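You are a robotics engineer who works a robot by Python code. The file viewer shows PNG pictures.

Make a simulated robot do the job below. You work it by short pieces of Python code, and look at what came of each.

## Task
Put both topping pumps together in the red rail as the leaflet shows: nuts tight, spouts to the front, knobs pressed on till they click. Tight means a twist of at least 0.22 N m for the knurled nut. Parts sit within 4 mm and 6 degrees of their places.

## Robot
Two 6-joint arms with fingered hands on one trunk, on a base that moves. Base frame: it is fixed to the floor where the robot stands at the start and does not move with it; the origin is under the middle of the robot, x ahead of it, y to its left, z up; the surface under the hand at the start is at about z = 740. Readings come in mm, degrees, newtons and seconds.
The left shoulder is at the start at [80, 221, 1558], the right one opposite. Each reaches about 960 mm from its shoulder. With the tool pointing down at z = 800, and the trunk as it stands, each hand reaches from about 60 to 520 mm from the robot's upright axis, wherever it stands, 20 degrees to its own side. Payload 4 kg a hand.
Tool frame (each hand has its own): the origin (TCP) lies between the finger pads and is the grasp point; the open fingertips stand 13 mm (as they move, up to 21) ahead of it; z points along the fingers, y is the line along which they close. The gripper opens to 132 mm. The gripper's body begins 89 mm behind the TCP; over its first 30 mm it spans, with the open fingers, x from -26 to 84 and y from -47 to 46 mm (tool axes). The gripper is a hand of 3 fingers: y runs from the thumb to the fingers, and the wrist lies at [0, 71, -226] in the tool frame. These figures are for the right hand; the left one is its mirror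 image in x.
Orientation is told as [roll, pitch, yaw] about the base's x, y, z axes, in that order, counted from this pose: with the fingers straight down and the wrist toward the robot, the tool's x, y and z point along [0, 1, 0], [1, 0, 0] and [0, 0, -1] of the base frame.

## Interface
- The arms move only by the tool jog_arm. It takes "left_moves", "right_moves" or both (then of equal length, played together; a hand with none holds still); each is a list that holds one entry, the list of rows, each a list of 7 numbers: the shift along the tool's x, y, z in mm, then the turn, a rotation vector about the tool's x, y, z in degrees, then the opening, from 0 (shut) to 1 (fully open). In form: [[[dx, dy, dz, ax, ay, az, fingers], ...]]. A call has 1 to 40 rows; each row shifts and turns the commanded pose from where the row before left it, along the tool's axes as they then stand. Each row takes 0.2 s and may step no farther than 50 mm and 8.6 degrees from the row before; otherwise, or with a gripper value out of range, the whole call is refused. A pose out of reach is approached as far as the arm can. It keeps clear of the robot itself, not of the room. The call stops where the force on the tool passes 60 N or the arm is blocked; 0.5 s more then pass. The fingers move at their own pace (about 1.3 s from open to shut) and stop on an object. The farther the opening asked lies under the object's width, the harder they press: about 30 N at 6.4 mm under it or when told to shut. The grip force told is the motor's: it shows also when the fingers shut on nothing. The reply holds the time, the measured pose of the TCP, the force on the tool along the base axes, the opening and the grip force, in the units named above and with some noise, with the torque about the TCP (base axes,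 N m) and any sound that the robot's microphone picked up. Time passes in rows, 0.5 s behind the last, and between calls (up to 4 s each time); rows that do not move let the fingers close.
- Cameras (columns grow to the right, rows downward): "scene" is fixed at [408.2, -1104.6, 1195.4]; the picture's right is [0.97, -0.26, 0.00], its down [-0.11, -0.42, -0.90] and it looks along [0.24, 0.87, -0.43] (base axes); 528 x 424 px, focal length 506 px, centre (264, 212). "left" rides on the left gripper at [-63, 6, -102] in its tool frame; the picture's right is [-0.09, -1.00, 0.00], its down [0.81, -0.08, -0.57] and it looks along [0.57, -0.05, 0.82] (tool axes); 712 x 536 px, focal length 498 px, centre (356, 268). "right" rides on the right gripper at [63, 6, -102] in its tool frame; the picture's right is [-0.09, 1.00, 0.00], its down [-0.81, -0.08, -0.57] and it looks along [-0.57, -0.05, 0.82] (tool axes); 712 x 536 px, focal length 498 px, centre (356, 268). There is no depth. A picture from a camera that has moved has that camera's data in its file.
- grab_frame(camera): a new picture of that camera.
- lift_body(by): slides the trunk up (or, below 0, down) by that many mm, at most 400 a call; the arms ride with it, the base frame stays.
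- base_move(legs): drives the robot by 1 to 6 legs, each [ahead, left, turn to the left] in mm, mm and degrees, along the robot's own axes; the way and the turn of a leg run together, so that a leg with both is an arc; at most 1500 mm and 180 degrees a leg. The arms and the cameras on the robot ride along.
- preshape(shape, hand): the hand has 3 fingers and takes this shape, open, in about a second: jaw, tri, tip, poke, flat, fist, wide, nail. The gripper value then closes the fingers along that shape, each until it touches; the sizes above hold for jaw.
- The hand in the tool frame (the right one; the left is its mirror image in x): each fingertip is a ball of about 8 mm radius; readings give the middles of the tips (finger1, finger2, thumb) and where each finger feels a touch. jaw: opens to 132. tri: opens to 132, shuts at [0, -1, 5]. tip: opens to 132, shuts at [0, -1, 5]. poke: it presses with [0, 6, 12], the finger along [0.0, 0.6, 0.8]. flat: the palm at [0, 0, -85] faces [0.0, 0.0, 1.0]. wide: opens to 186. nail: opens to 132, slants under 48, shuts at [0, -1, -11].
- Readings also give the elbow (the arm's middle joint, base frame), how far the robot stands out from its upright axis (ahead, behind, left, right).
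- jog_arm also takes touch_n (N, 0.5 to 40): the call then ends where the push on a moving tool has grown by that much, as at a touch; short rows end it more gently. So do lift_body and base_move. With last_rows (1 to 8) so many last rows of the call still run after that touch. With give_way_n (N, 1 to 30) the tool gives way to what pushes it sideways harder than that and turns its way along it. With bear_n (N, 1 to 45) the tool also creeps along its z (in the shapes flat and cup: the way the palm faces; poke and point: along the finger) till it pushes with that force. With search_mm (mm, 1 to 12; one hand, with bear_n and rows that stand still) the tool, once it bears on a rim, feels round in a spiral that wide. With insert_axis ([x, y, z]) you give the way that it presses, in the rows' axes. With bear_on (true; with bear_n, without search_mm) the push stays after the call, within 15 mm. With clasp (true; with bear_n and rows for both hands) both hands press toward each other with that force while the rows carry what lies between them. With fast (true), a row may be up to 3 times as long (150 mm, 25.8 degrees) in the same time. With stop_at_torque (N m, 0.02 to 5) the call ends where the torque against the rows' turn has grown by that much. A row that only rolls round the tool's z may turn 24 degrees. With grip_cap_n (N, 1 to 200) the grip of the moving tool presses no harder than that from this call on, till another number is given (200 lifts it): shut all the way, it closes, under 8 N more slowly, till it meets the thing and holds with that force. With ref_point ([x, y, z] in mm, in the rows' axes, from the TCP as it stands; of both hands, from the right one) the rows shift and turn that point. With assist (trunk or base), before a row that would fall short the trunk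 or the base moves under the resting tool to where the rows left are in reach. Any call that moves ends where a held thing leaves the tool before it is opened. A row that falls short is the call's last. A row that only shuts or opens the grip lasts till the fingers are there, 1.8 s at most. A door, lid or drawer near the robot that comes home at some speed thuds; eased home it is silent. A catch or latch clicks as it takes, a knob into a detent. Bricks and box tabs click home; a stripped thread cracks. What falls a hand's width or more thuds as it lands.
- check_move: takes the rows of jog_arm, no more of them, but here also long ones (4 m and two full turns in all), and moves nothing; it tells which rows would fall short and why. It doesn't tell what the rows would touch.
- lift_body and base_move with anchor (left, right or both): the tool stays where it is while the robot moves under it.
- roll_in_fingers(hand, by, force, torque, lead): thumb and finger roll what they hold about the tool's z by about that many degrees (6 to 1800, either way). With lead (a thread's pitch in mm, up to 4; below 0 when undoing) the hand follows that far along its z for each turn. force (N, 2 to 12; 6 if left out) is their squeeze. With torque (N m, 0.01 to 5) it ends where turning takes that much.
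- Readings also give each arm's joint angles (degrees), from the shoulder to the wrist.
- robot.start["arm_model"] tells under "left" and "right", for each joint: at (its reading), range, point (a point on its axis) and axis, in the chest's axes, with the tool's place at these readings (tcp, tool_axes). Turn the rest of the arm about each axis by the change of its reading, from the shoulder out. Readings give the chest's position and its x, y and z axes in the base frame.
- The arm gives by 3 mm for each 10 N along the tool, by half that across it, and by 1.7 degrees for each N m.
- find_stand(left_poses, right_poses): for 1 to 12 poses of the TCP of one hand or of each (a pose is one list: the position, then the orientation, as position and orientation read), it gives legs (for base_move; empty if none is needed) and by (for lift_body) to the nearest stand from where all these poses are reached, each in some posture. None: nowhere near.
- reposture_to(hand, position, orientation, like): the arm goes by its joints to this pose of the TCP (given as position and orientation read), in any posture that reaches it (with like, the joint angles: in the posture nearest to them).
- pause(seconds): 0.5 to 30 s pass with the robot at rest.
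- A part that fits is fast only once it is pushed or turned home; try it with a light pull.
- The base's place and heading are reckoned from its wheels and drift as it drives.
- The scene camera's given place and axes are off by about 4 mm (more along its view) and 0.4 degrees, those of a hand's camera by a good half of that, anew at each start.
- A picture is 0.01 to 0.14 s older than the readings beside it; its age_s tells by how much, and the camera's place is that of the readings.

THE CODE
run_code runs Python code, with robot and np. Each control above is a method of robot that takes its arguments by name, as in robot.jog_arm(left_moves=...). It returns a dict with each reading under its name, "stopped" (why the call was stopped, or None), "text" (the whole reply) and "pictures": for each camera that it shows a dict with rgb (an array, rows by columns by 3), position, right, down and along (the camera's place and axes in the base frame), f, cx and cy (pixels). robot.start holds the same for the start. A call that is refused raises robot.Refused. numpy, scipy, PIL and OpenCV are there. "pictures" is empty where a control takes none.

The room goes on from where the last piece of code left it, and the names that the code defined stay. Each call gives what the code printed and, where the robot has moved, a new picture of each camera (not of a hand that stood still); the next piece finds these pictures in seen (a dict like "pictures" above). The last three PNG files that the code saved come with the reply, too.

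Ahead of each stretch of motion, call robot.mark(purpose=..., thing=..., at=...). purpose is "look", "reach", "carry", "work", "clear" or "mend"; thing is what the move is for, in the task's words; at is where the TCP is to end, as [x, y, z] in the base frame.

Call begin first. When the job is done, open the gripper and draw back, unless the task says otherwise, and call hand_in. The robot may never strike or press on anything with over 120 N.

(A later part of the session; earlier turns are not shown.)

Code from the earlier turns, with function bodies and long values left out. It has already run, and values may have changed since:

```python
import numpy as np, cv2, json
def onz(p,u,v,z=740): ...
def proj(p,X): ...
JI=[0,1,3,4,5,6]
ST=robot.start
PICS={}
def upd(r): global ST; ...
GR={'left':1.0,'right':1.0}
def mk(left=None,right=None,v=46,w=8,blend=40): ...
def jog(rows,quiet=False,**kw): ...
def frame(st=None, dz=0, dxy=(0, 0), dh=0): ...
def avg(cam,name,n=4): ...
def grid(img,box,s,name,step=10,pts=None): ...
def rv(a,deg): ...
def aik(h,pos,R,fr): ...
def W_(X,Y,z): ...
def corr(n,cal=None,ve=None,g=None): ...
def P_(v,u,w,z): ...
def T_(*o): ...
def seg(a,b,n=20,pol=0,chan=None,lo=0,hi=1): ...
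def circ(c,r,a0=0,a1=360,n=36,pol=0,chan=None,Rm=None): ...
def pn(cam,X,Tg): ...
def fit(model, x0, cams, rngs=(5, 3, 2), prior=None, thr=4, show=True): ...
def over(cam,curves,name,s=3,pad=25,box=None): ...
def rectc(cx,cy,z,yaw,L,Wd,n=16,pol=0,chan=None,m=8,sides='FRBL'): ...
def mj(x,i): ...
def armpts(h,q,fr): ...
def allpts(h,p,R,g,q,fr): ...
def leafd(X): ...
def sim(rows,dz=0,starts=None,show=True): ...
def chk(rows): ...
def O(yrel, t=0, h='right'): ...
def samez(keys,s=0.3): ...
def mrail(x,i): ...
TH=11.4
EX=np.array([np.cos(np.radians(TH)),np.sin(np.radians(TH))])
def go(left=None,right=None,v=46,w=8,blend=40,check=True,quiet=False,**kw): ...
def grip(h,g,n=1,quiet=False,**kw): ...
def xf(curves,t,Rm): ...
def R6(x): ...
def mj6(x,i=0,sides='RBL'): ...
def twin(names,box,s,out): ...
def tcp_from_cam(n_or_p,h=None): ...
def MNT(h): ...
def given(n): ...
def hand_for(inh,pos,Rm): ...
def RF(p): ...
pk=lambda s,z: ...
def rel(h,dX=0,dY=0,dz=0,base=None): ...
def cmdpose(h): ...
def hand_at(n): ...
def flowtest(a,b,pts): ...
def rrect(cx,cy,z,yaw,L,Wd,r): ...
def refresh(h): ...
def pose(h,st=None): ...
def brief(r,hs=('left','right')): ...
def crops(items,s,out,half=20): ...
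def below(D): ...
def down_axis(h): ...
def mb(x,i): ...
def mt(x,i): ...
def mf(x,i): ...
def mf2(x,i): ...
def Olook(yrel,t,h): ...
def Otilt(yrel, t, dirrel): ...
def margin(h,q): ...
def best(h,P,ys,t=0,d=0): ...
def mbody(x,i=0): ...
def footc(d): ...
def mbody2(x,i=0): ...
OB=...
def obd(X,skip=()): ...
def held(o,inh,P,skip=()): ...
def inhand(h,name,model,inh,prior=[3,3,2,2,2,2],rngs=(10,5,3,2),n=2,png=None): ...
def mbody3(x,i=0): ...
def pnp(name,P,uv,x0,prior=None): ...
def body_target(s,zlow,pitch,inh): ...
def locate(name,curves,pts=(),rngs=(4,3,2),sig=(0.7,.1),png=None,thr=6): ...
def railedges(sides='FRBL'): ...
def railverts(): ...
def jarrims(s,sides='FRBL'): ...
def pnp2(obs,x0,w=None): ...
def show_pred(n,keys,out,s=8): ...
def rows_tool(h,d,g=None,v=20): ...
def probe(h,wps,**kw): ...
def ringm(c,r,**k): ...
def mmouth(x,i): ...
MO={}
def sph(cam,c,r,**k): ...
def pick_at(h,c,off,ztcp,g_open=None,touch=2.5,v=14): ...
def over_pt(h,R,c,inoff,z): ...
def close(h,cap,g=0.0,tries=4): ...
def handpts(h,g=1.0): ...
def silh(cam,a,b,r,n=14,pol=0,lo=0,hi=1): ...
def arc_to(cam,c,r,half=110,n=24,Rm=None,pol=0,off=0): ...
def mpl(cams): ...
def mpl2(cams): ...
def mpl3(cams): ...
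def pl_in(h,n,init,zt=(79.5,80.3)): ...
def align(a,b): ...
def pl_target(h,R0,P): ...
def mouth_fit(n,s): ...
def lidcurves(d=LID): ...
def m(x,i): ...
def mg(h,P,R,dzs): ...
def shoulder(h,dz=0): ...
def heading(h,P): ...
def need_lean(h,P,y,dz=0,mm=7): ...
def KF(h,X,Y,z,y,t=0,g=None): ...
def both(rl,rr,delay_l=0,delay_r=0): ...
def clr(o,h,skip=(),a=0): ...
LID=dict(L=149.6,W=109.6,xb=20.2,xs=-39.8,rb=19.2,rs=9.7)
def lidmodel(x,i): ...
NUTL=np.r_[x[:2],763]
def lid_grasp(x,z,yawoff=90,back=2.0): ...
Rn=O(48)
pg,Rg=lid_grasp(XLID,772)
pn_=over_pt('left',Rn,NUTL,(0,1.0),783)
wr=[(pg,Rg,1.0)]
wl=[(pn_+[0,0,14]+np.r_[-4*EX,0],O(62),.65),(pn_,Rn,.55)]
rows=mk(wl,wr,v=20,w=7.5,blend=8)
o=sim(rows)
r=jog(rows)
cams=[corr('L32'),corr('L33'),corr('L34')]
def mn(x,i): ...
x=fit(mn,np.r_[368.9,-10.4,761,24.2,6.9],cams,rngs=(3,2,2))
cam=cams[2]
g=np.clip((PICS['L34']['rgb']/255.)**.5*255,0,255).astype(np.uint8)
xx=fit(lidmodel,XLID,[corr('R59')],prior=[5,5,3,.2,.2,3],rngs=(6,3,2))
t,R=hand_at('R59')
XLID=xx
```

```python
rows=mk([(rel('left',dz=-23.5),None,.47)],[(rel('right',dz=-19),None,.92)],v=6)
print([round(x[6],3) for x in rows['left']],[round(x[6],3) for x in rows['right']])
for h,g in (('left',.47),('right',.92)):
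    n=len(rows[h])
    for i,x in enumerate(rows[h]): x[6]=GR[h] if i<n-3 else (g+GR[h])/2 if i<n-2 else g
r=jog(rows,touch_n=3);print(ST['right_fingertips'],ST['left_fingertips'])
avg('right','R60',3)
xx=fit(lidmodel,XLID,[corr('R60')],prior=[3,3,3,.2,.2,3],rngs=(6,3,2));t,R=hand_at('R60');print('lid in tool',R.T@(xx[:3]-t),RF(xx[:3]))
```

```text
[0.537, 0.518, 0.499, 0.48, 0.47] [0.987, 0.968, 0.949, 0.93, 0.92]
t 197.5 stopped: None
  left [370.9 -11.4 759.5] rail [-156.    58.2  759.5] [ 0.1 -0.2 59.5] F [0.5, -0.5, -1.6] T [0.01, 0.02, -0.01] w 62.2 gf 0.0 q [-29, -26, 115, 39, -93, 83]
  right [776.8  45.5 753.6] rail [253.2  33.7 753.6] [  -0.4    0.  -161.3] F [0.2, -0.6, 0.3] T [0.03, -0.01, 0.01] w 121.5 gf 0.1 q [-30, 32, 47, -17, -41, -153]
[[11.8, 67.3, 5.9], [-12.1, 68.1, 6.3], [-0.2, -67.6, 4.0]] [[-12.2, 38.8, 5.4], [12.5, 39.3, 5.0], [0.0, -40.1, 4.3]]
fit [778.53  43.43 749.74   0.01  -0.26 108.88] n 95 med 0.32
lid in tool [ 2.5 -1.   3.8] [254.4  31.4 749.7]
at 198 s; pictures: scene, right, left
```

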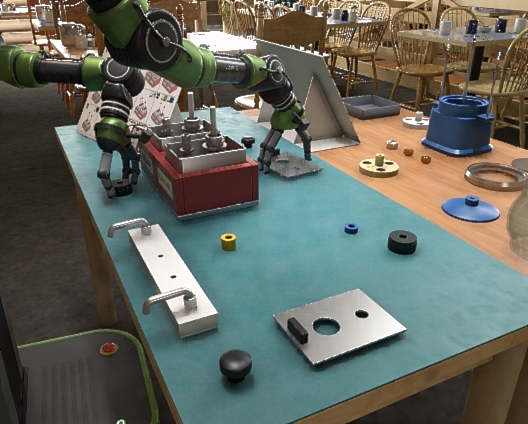

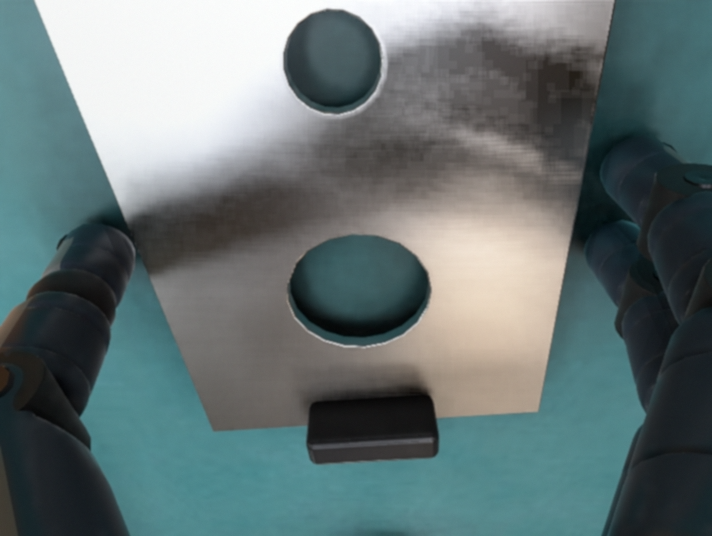

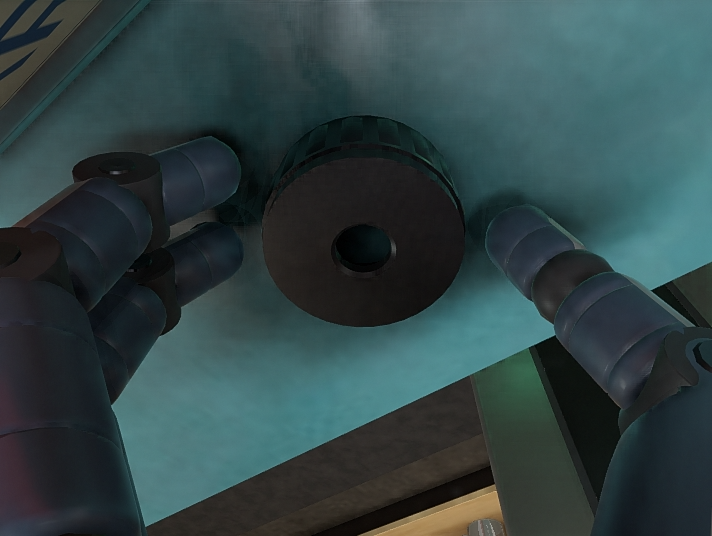

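```python
rows={'right':[[0,-0.6,0.7,0,0,0,0.8],[0,0,0,0,0,0,0.7],[0,0,0,0,0,0,0.7]],'left':[[0,0,1.5,0,0,0,0.33],[0,0,0,0,0,0,0.22],[0,0,0,0,0,0,0.22]]}
r=jog(rows,grip_cap_n=15);print(ST['right_fingertips'],ST['left_fingertips'])
avg('right','R61',3);avg('left','L35',3)
xx=fit(lidmodel,XLID,[corr('R61')],prior=[3,3,3,1,1,3],rngs=(6,3,2));t,R=hand_at('R61');print('lid in tool',R.T@(xx[:3]-t),RF(xx[:3]),xx[3:]);LIN=(R.T@(xx[:3]-t),R.T@R6(xx))
```

```text
t 199.0 stopped: None
  right [776.7  46.9 752.6] rail [253.4  35.2 752.6] [  -0.4   -0.2 -161.4] F [-0.1, -1.3, 0.3] T [-0.01, 0.09, 0.0] w 106.5 gf 15.5 q [-30, 32, 46, -17, -41, -154]
  left [370.1 -11.6 757.2] rail [-156.8   58.2  757.2] [ 0.1 -0.3 59.4] F [0.0, 0.1, -0.2] T [-0.01, 0.02, 0.0] w 43.1 gf 15.4 q [-29, -26, 114, 39, -93, 83]
  > left_touch: [[-8.6, 23.5, 4.2], [8.7, 24.7, 4.7], [0.0, -22.0, 3.4]]
  > right_touch: [[12.8, 56.5, 7.8], [-11.7, 57.5, 7.3], [-0.3, -53.9, 2.9]]
[[12.0, 60.6, 6.0], [-12.0, 61.1, 6.0], [-0.1, -59.6, 3.5]] [[-11.9, 29.1, 5.1], [11.8, 30.8, 5.0], [0.0, -29.0, 3.7]]
fit [776.54  44.35 749.17   0.08  -0.2  108.69] n 93 med 0.32
lid in tool [2.4 1.  3.4] [252.7  32.7 749.2] [  0.1  -0.2 108.7]
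at 199 s; pictures: scene, right, left
```

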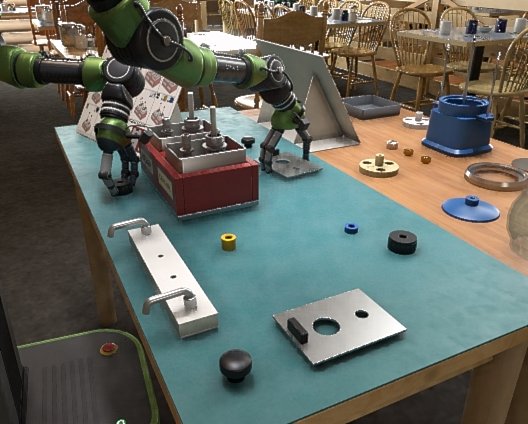

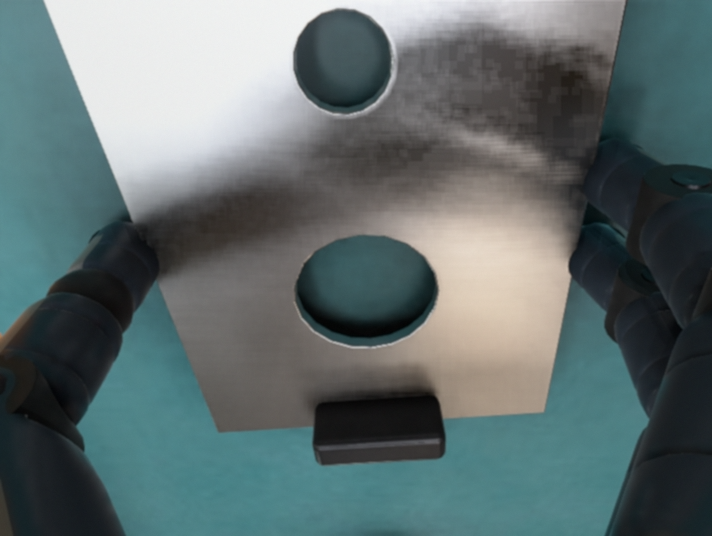

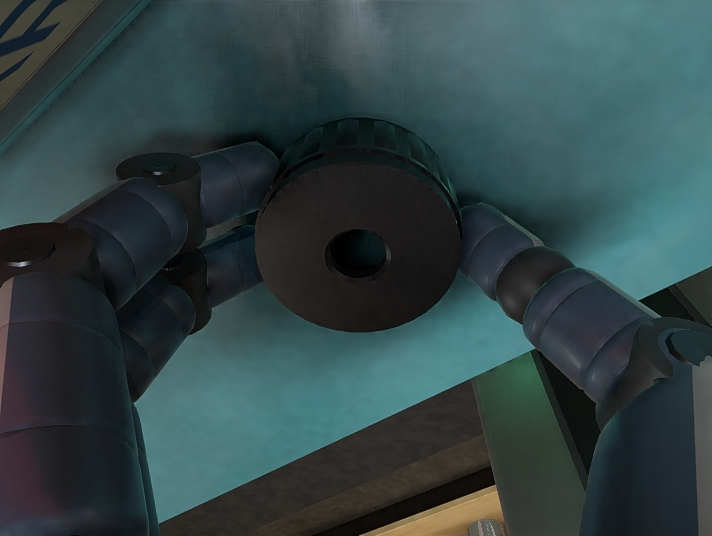

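```python
robot.mark(purpose='carry',thing='lid',at=[float(x) for x in W_(3,-70.3,870)])
r=upd(robot.lift_body(by=25));brief(r);print(ST['right_fingertips'],ST['left_fingertips'])
def lid_in(name,png=None,rngs=(6,3,2)):
    global LIN
    x,LIN=inhand('right',name,lidmodel,LIN,prior=[3,3,3,3,3,3],rngs=rngs,n=3,png=png);print('lid',RF(x[:3]),x[3:5],x[5]-TH);return x
lid_in('R62');avg('left','L36',3);avg('scene','S12',6);grid(PICS['S12']['rgb'],(240,110,340,190),10,'a.png',20)
```

```text
t 200.1 stopped: None
  left [369.7 -11.6 782.2] rail [-157.2   58.2  782.2] [ 0.1 -0.1 59.5] F [0.4, -0.2, -0.1] T [-0.01, -0.05, -0.04] w 43.1 gf 15.0 q [-29, -26, 115, 39, -93, 83]
  right [777.   45.9 778.5] rail [253.5  34.1 778.5] [  -0.4    0.  -161.4] F [1.1, -0.1, -2.0] T [-0.01, -0.01, 0.0] w 106.3 gf 15.1 q [-30, 32, 48, -17, -41, -154]
  > left_touch: [[-9.2, 24.1, 5.1], [8.9, 25.2, 4.8], [-0.4, -21.8, 2.5]]
  > right_touch: [[12.2, 55.8, 6.1], [-11.8, 56.2, 5.4], [0.1, -53.3, 3.7]]
[[12.0, 60.6, 6.0], [-12.0, 61.1, 6.0], [-0.1, -59.6, 3.5]] [[-11.9, 29.1, 5.1], [11.8, 30.8, 5.0], [0.0, -29.0, 3.7]]
fit [776.84  43.57 774.98  -0.02   0.69 108.66] n 90 med 0.38
in hand [2.2 0.9 3.5] turned by [-0.1  0.9  0. ]
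lid [252.8  31.8 775. ] [-0.   0.7] 97.25782436488485
at 200 s; pictures: scene, right, left, a.png
```

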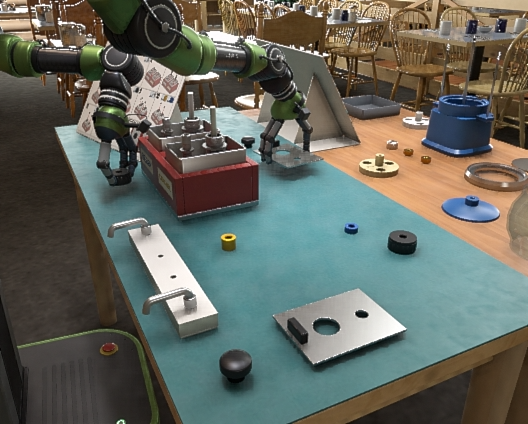

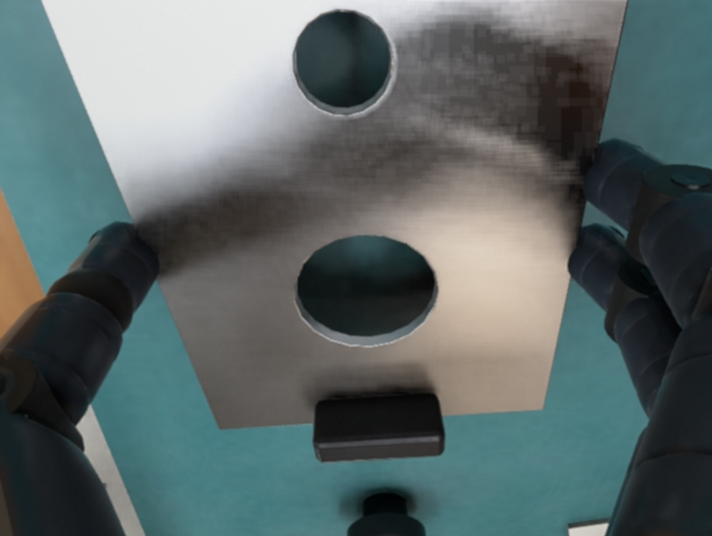

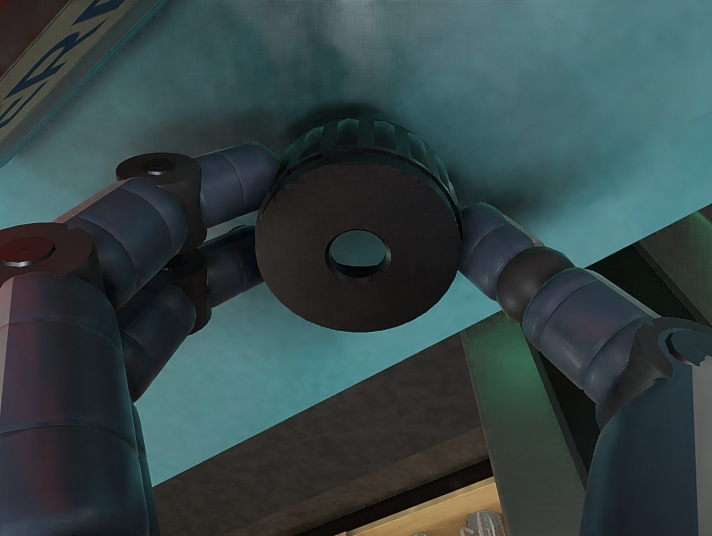

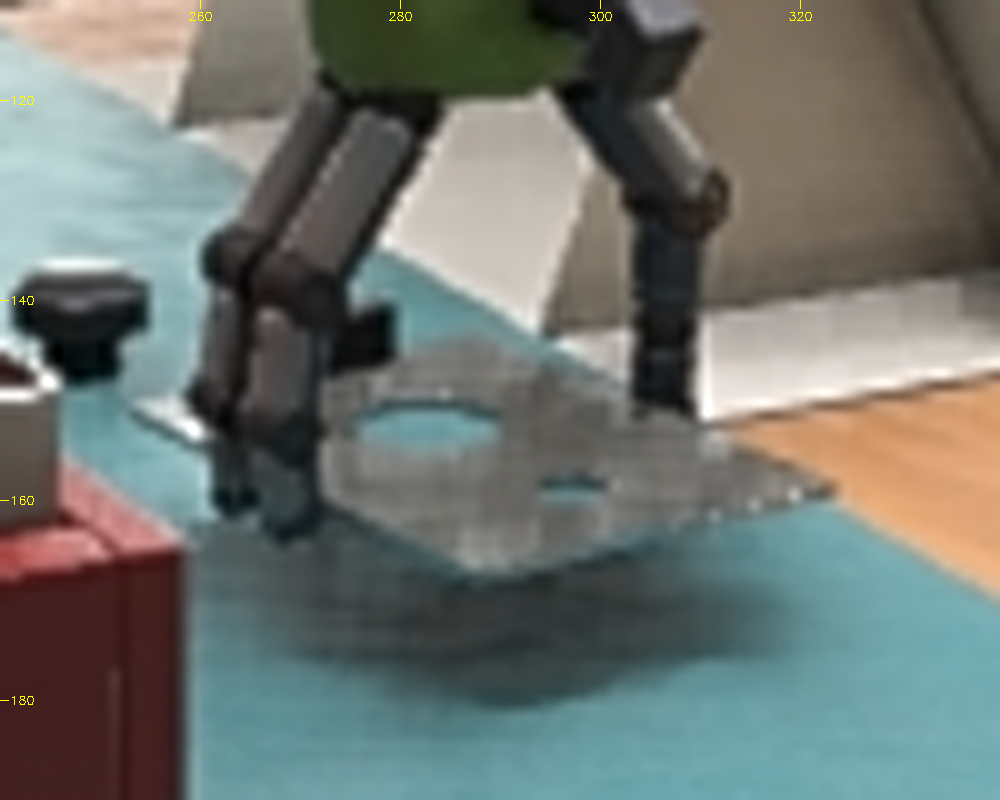

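```python
DZ=170
def lid_goal(s,z,lean=None):
    c=MO[s][:3];yaw=MO[s][3]-180;Rl=rv([0,0,1],yaw)
    if lean is not None: Rl=lean@Rl
    return hand_for(LIN,np.r_[c[:2],z]-Rl[:,0]*LID['xb'],Rl)
LP=np.array([[x,y,z] for x in (-75,0,75) for y in (-55,0,55) for z in (0,-12)],float)
for z in (962,940,920,905,867):
    p,R=lid_goal(-1,z);fr=frame(dz=DZ);q=aik('right',p,R,fr);print(z,RF(p),q[JI].round(),margin('right',q))
p,R=lid_goal(-1,962)
for t in (2,4):
  for d in (0,45,90):
    a=np.radians(d+TH);L=rv([np.sin(a),-np.cos(a),0],t);p2,R2=lid_goal(-1,962,L);print(t,d,margin('right',aik('right',p2,R2,frame(dz=DZ))).round(1))
print(ST['trunk travel left (down, up)'])
```

```text
962 [  5.3 -72.5 965.6] [ -38.    1.   94.  -37. -113.  -66.] 2.3660002216685143
940 [  5.3 -72.5 943.6] [ -38.    1.   90.  -36. -110.  -63.] 5.355745572980155
920 [  5.3 -72.5 923.6] [ -38.    1.   86.  -36. -107.  -61.] 8.137526403975286
905 [  5.3 -72.5 908.6] [ -38.    2.   83.  -35. -105.  -60.] 10.271262374392279
867 [  5.3 -72.5 870.6] [-38.   3.  75. -34. -99. -56.] 15.91495986657364
2 0 3.4
2 45 3.8
2 90 3.4
4 0 4.5
4 45 5.4
4 90 4.4
[-662.0, 178.0]
at 200 s; pictures: none, as the robot has not moved
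```

```python
r=upd(robot.lift_body(by=170));brief(r)
a=np.radians(45+TH);L=rv([np.sin(a),-np.cos(a),0],2);p,R=lid_goal(-1,963,L)
wr=[(W_(150,-25,972),O(138)),(p,R)]
rows=mk(right=wr,v=30,w=7,blend=60);o=sim(rows);held(o['right'],LIN,LP);clr(o,'right');ok=chk(rows)
```

```text
t 202.8 stopped: None
  left [369.8 -10.9 952.8] rail [-156.9   58.9  952.8] [ 0.1 -0.2 59.5] F [-0.6, 0.0, -0.2] T [0.01, -0.02, 0.0] w 43.1 gf 14.9 q [-30, -26, 116, 39, -93, 84]
  right [777.5  45.9 947.8] rail [253.9  34.  947.8] [  -0.4   -0.  -161.4] F [-0.6, 0.3, -2.6] T [0.0, 0.02, -0.02] w 106.3 gf 14.8 q [-30, 31, 49, -17, -42, -154]
  > left_touch: [[-8.4, 24.0, 4.9], [8.8, 25.8, 5.1], [-0.4, -21.3, 3.2]]
  > right_touch: [[12.4, 55.8, 6.2], [-11.7, 55.3, 6.5], [-0.7, -53.5, 3.3]]
right margin [16, 21, 25, 30, 33, 36, 39, 35, 30, 25, 20, 15, 11, 6, 4, 2] jump 8 leaflet 187 end q [ -38.   -1.   97.  -36. -112.  -65.]
arm-arm 43
[('stand2', 60), ('stand2', 66), ('stand2', 78), ('stand2', 93), ('rodR', 78), ('rodR', 59), ('rodR', 42), ('rodR', 29), ('rodR', 24), ('rodR', 15), ('rodR', 11), ('rodR', 21), ('rodR', 13), ('rodR', 8), ('rodR', 8), ('rodR', 11)]
right clear [('stand2', 79), ('stand2', 117), ('rodL', 104), ('rodL', 85), ('rodL', 68), ('rodR', 54), ('rodR', 34), ('rodR', 36)]
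16 rows: every row is in reach
right fingertips at the last pose, as now bent (base frame): [[532.0, -51.0, 961.0], [556.0, -46.0, 962.0], [568.0, -167.0, 961.0]]
at 203 s; pictures: scene, right, left
```

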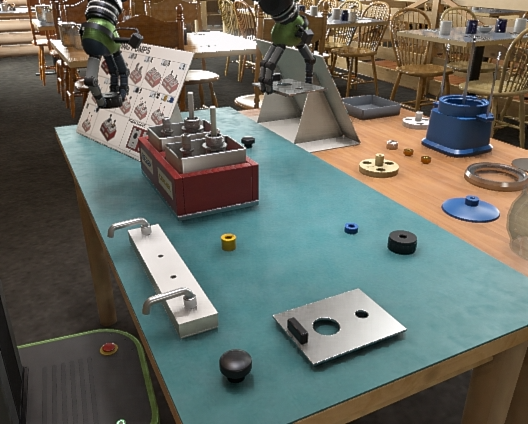

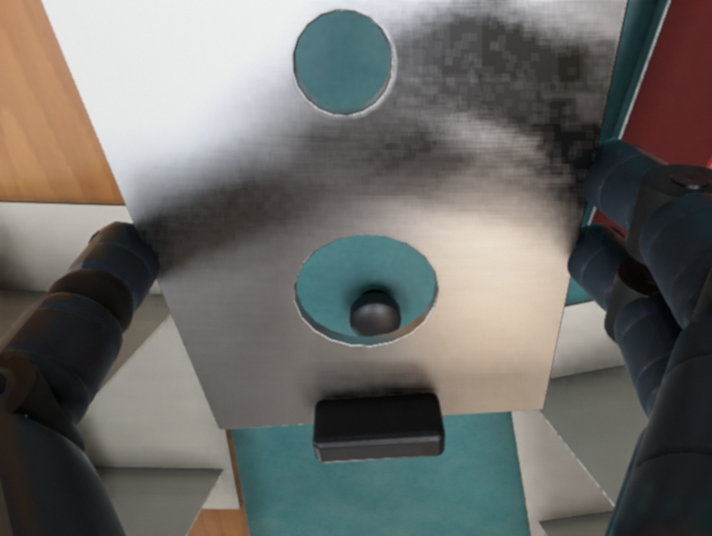

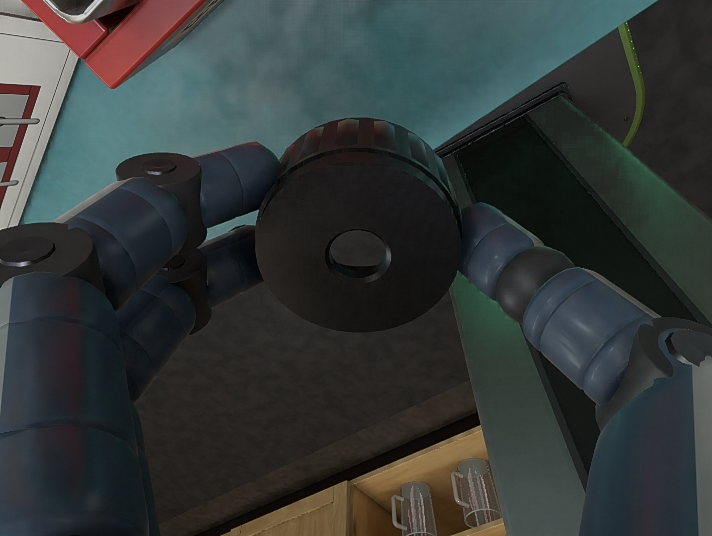

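```python
r=jog(rows);x=lid_in('R63');avg('scene','S13',6)
cam=corr('R63');m=MO[-1][:3];tb=m+rv([0,0,1],MO[-1][3])@[60.25,0,9]
cv=lidmodel(x,0)+[circ(m,17.6),circ(tb,8.5,n=16),circ(np.r_[m[:2],942],5.9,n=12)]
over(cam,cv,'a.png',2,box=(100,0,640,536));grid(PICS['S13']['rgb'],(140,60,270,190),7,'b.png',20)
```

```text
t 206.6 stopped: None
  right [ 555.2 -108.2  967. ] rail [  5.5 -73.2 967. ] [ -2.4  -1.3 101.4] F [0.2, -0.4, -2.3] T [0.0, 0.02, 0.0] w 106.3 gf 15.5 q [-38, -1, 96, -37, -112, -66]
  > left_touch: [[-9.3, 23.0, 5.2], [9.8, 25.2, 5.0], [0.5, -23.5, 3.7]]
  > right_touch: [[12.4, 56.1, 6.5], [-11.9, 56.0, 5.7], [0.6, -54.9, 2.5]]
fit [ 552.59 -107.56  963.34    1.08   -1.32   11.38] n 93 med 0.33
in hand [2.6 1.1 3.6] turned by [ 0.2 -0.   0.1]
lid [  3.1 -72.  963.3] [ 1.1 -1.3] -0.02148885491404684
at 207 s; pictures: scene, right, a.png, b.png
```

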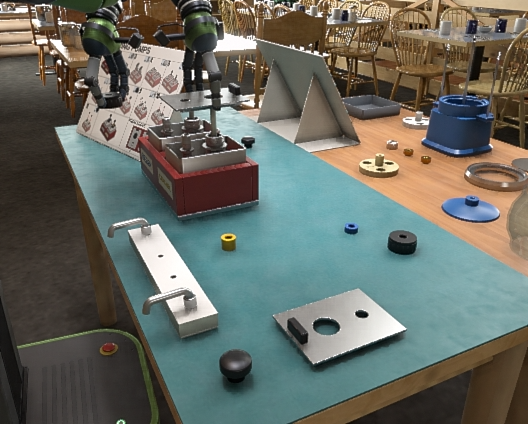

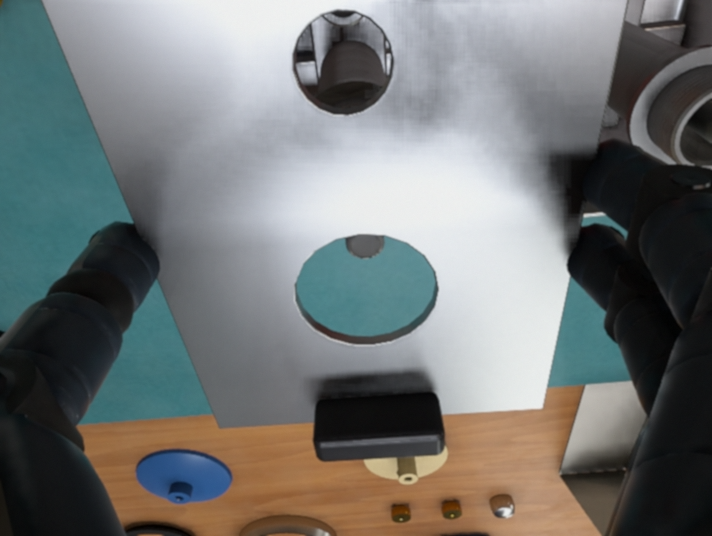

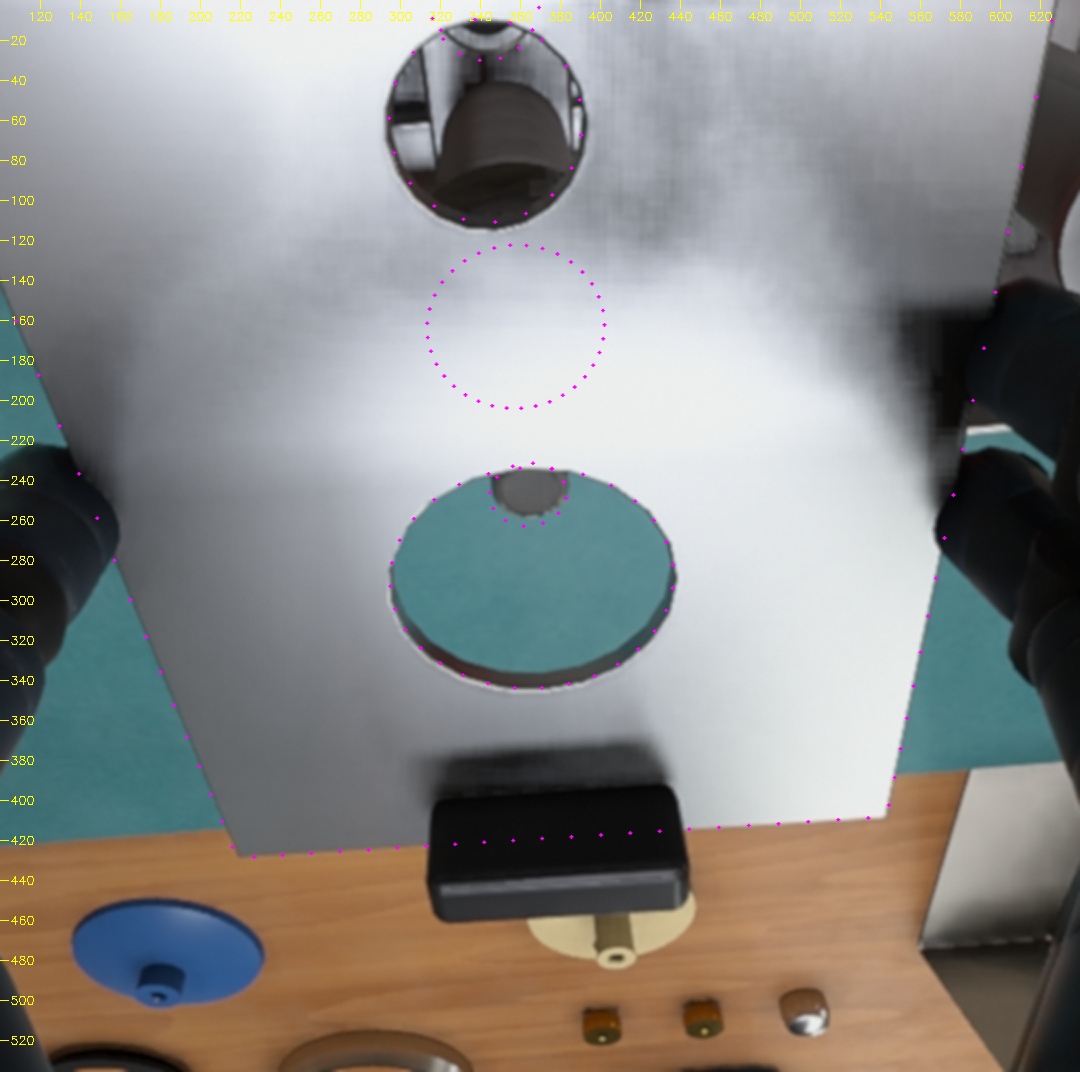

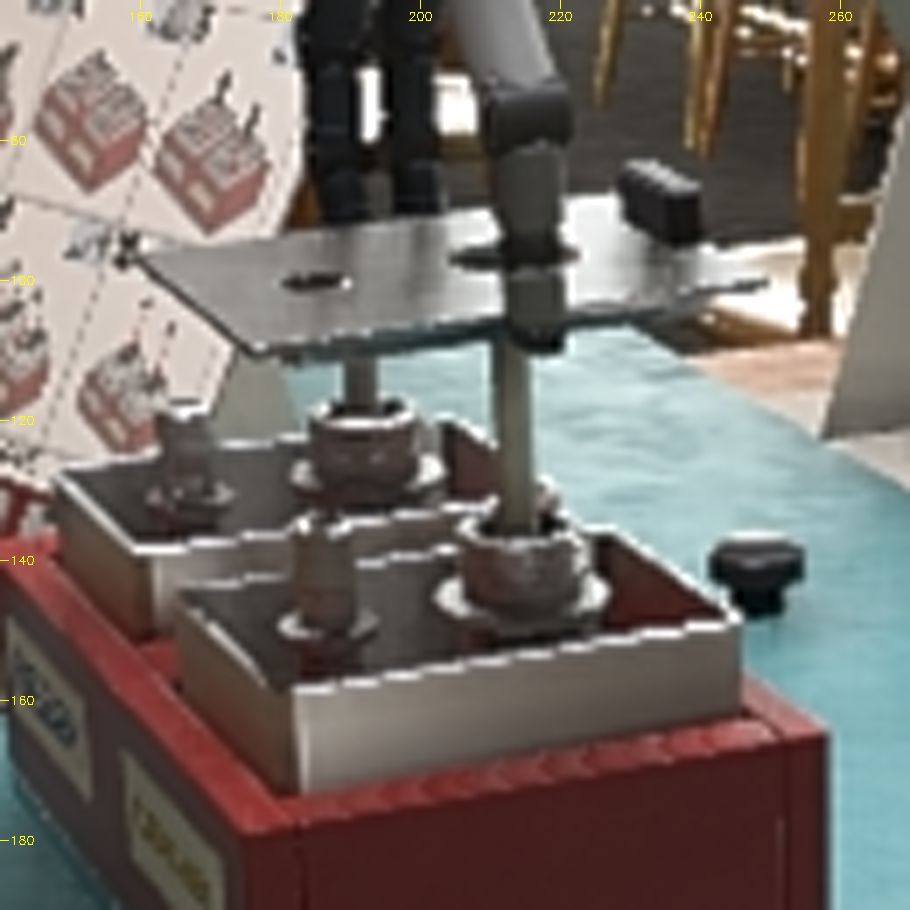

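```python
p,R=lid_goal(-1,903);p=p+np.r_[-1.0*EX,0]
rows=mk(right=[(p,R)],v=14);r=jog(rows)
x=lid_in('R64')
cam=corr('R64')
cv=lidmodel(x,0)+[circ(m,17.6),circ(m,14.3),circ(tb,8.5,n=16),circ(tb,5.8,n=16)]
over(cam,cv,'a.png',3.5,box=(250,0,480,360))
```

```text
t 208.3 stopped: None
  right [ 555.1 -107.8  906.9] rail [  5.6 -72.7 906.9] [ -1.5  -0.3 101.4] F [-0.1, 0.3, -1.8] T [-0.01, 0.0, 0.06] w 106.3 gf 15.3 q [-38, 1, 84, -35, -105, -60]
  > left_touch: [[-9.0, 22.6, 4.1], [8.9, 24.9, 5.0], [-0.1, -22.1, 4.5]]
  > right_touch: [[11.8, 57.1, 6.1], [-12.1, 56.2, 5.9], [-0.3, -53.9, 2.9]]
fit [ 552.84 -106.85  903.17   -0.24   -0.19   11.12] n 87 med 0.31
in hand [2.2 1.3 3.6] turned by [0.3 0.2 0.2]
lid [  3.5 -71.3 903.2] [-0.2 -0.2] -0.28460265305872845
at 208 s; pictures: scene, right, a.png
```

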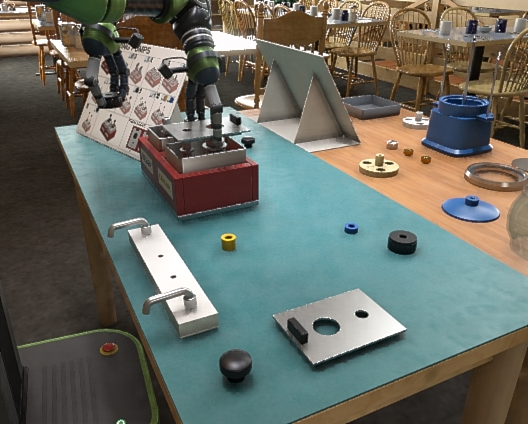

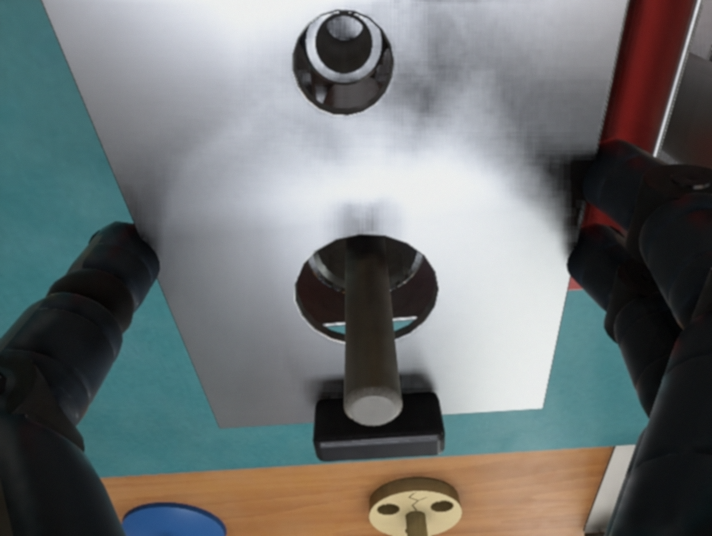

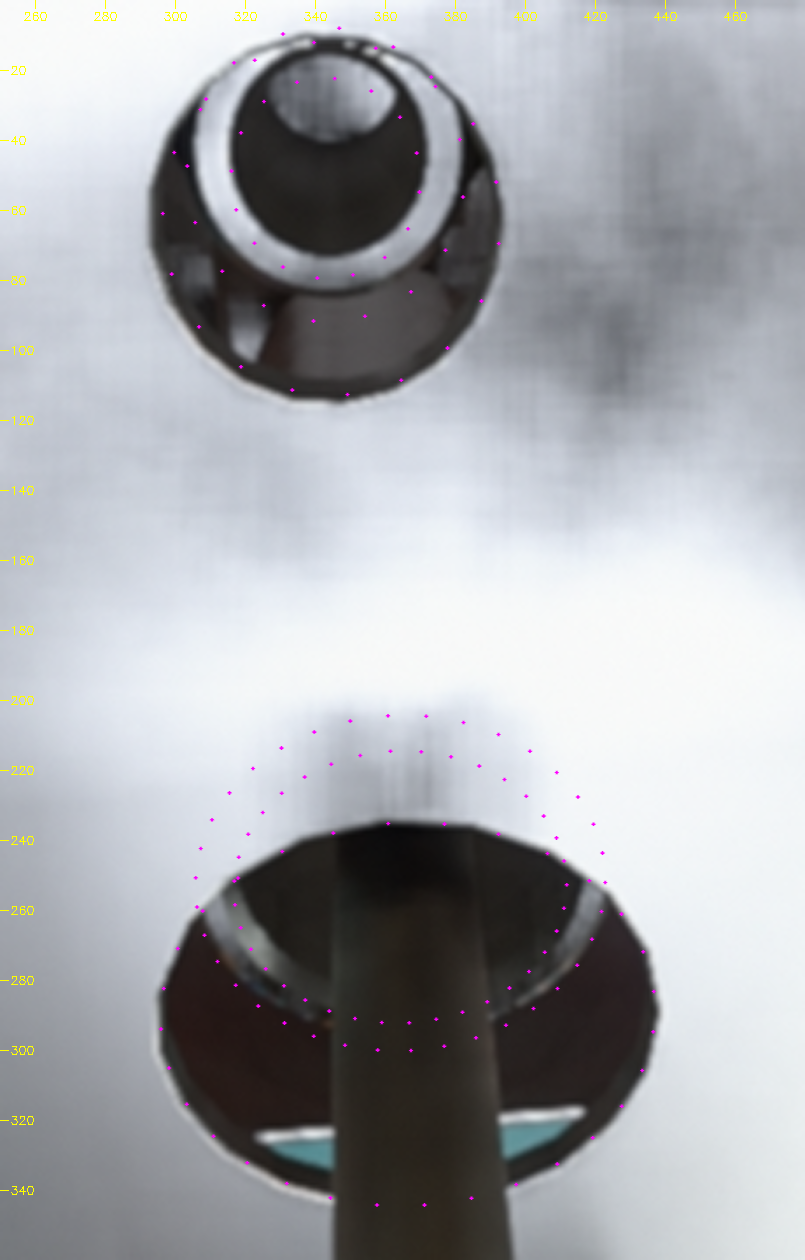

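```python
def hole_offsets(n,x,s,uv_t,show=None):
    cam=corr(n);Rl=R6(x);sm=x[:3]+Rl@[LID['xs'],0,0];bg=x[:3]+Rl@[LID['xb'],0,0]
    zt=894.3;zm=885.4
    f1=fit(lambda y,i:[circ(np.r_[y[:2],zt],y[2],n=24,pol=1),arc_to(cam,np.r_[y[:2],zt],y[3],110,18,off=180,pol=-1)],np.r_[onz(cam,*uv_t,zt)[:2],6.2,8.3],[cam],rngs=(4,2),show=False)
    f2=fit(lambda y,i:[circ(np.r_[y[:2],sm[2]],y[2],n=24,pol=1)],np.r_[sm[:2],9.9],[cam],rngs=(4,2),show=False)
    f3=fit(lambda y,i:[circ(np.r_[y[:2],bg[2]],y[2],n=30,pol=1)],np.r_[bg[:2],19.3],[cam],rngs=(4,2),show=False)
    c=np.r_[MO[s][:2]+f1[:2]-(MO[s][:2]+(rv([0,0,1],MO[s][3])@[60.25,0,0])[:2]),zm]
    def mm(y,i):
        c=np.r_[y[:2],zm];return [arc_to(cam,c,17.4,20,8,off=o,pol=-1) for o in (130,230)]+[arc_to(cam,c,14.3,20,8,off=o,pol=1) for o in (130,230)]
    f4=fit(mm,c[:2],[cam],rngs=(3,2),prior=[1,2],show=False,thr=2)
    print('tube',RF(np.r_[f1[:2],0])[:2],f1[2:],'small',RF(np.r_[f2[:2],0])[:2],f2[2:],'\nneck',RF(np.r_[f4,0])[:2],'big',RF(np.r_[f3[:2],0])[:2],f3[2:])
    if show: over(cam,mm(f4,0)+[circ(np.r_[f1[:2],zt],f1[2],n=24),circ(np.r_[f1[:2],zt],f1[3],n=24),circ(np.r_[f2[:2],sm[2]],f2[2],n=24),circ(np.r_[f3[:2],bg[2]],f3[2])],show,3.5)
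    return f1,f2,f3,f4
_=hole_offsets('R64',x,-1,(344,44),'a.png')
print('jar back rim',RF(P_('R64',340,323,863.3)),RF(P_('R64',400,318,863.3)))
```

```text
tube [-38.4 -71.2] [6.  8.1] small [-36.3 -71.4] [10.1] 
neck [ 22.3 -71.2] big [ 23.7 -71.4] [19.3]
jar back rim [ 70.4 -84.5 863.3] [ 70.1 -60.8 863.3]
at 208 s; pictures: a.png
```

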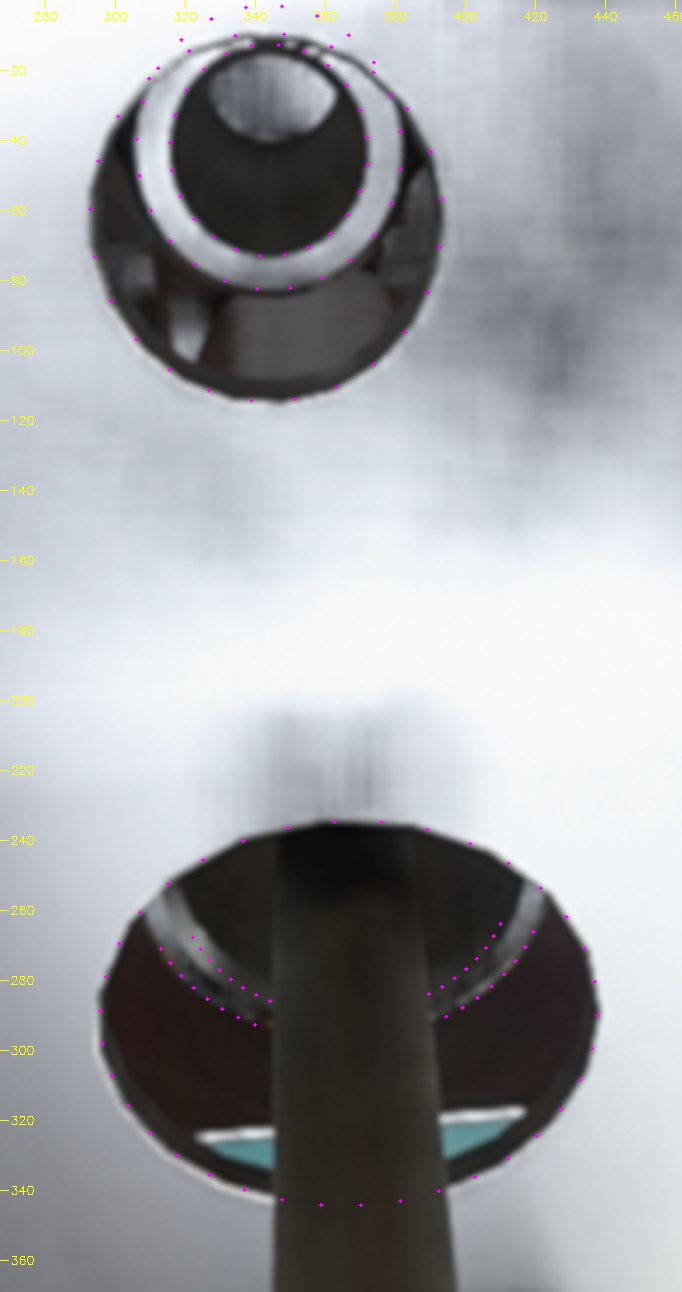

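```python
rows=mk(right=[(rel('right',-1.9,0.2,-2.5),None),(rel('right',-1.9,0.2,-40),None)],v=5,blend=1.5)
r=jog(rows,touch_n=3);x=lid_in('R65');avg('scene','S14',6);grid(PICS['S14']['rgb'],(140,80,270,200),7,'b.png',20)
```

```text
t 210.9 stopped: stopped in row 10 (right hand): the force on the tool changed by as much as was asked; the commanded pose now lies on the row's line, as far along as the tool got
  right [ 553.4 -108.7  871.2] rail [  3.7 -73.3 871.2] [ -1.3  -0.2 101.4] F [0.4, 0.6, -2.1] T [0.0, 0.02, -0.03] w 105.7 gf 14.9 q [-38, 3, 76, -34, -100, -56]
  > left_touch: [[-9.3, 22.8, 4.6], [9.3, 25.5, 4.6], [0.3, -23.5, 3.9]]
  > right_touch: [[12.5, 55.6, 4.7], [-12.2, 56.3, 6.0], [0.2, -53.3, 2.7]]
fit [ 550.83 -108.32  867.55   -0.18   -0.35   11.17] n 71 med 0.27
in hand [2.6 0.9 3.6] turned by [-0.1 -0.4 -0. ]
lid [  1.2 -72.4 867.5] [-0.2 -0.4] -0.23146412272861738
at 211 s; pictures: scene, right, b.png
```

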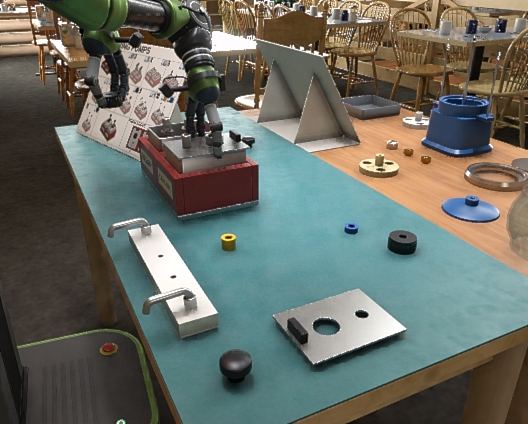

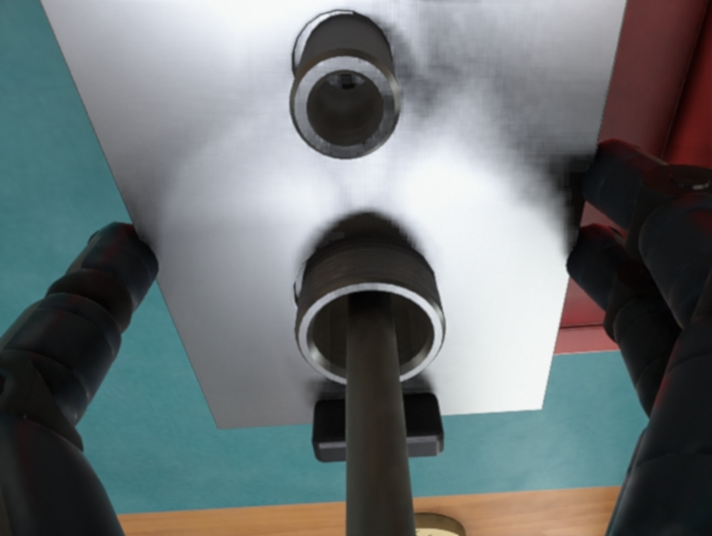

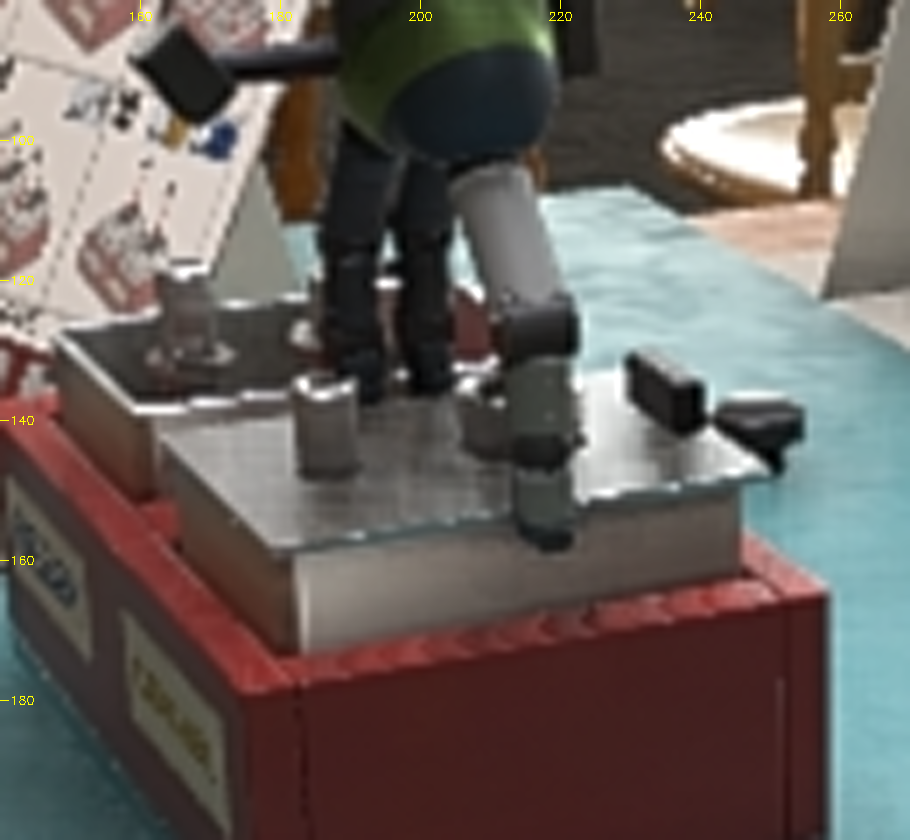

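```python
OB.pop('lidL');OB.pop('lidLh');OB.pop('nutL');OB['jarR']=(-75,77,-127,-16,868);OB['hR']=(62,76,-92,-51,886)
XLR=np.r_[W_(11.2,-557.3,749.5),0,0,TH+180.3]
pg,Rg=lid_grasp(XLR,845,yawoff=-90)
robot.mark(purpose='clear',thing='lid',at=[float(x) for x in rel('right',dz=95)])
r0={'right':[[0,0,0,0,0,0,.86],[0,0,0,0,0,0,.92]]}
GR['right']=.92
wr=[(rel('right',dz=45),None),(rel('right',dz=96,dY=-3),O(96)),(W_(8,-250,965),O(96),.95),(W_(10,-480,900),O(92),1.0),(pg,Rg,1.0)]
rr=mk(right=wr,v=42,blend=[20,22,60,60]);rows={'right':r0['right']+rr['right']};GR['right']=.7
o=sim(rows);print([obd(x[3]) for x in o['right']]);chk(rows)
```

```text
right margin [15, 15, 12, 8, 5, 8, 12, 17, 22, 27, 33, 38, 43, 48, 43, 33, 26, 22] jump 10 leaflet 193 end q [  34.   13.   58.  -40.  -50. -109.]
arm-arm 16
[('jarR', -2), ('jarR', 2), ('jarR', 11), ('bodyR', 37), ('rodR', 40), ('rodR', 11), ('rodR', 13), ('rodR', 47), ('rodR', 87), ('jarR', 113), ('jarR', 139), ('yel', 156), ('yel', 152), ('lidRh', 140), ('lidRh', 125), ('lidR', 105), ('lidR', 90), ('lidR', 83)]
18 rows: every row is in reach
right fingertips at the last pose, as now bent (base frame): [[631.0, -525.0, 839.0], [654.0, -520.0, 839.0], [668.0, -641.0, 841.0]]
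at 211 s; pictures: scene
```

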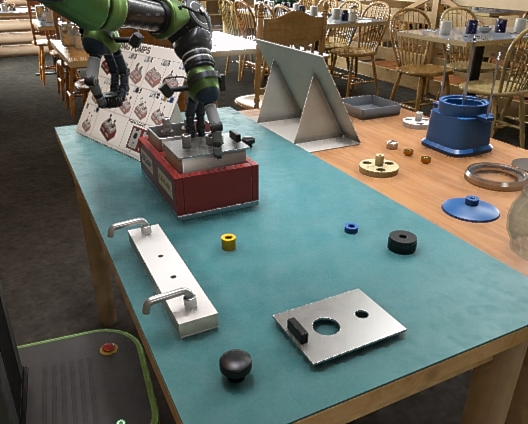

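```python
def aa(o): return [round((np.linalg.norm(a[3][:,None,:3]-b[3][None,:,:3],axis=2)-a[3][:,None,3]-b[3][None,:,3]).min()) for a,b in zip(o['left'],o['right'])]
print(aa(o))
r=jog({'right':rows['right'][:4]},quiet=True) if False else None
robot.mark(purpose='reach',thing='lid',at=[float(x) for x in W_(9,-557.3,753)])
r=jog(rows);avg('right','R66',3);avg('scene','S15',6);grid(PICS['S15']['rgb'],(140,80,270,200),7,'b.png',20)
cam=corr('R66');xx=fit(lidmodel,XLR,[cam],prior=[5,5,2,.2,.2,3],rngs=(8,4,2));print('lid',RF(xx[:3]),xx[5]-TH);over(cam,lidmodel(xx,0),'a.png',2)
```

```text
[16, 16, 25, 40, 46, 79, 114, 141, 166, 188, 207, 224, 231, 233, 240, 255, 268, 276]
t 216.3 stopped: None
  right [ 654.5 -582.9  844.8] rail [   9.  -558.1  844.8] [  0.1  -0.  101.7] F [0.3, 0.0, 0.6] T [-0.01, 0.0, 0.01] w 129.7 gf 0.2 q [34, 13, 59, -39, -50, -110]
  > left_touch: [[-9.3, 22.5, 5.1], [8.4, 25.0, 5.7], [-0.3, -22.4, 3.8]]
fit [ 656.22 -580.71  749.99    0.15   -0.18  191.87] n 111 med 0.13
lid [  11.2 -556.3  750. ] 180.47124348936106
at 216 s; pictures: scene, right, b.png, a.png
```

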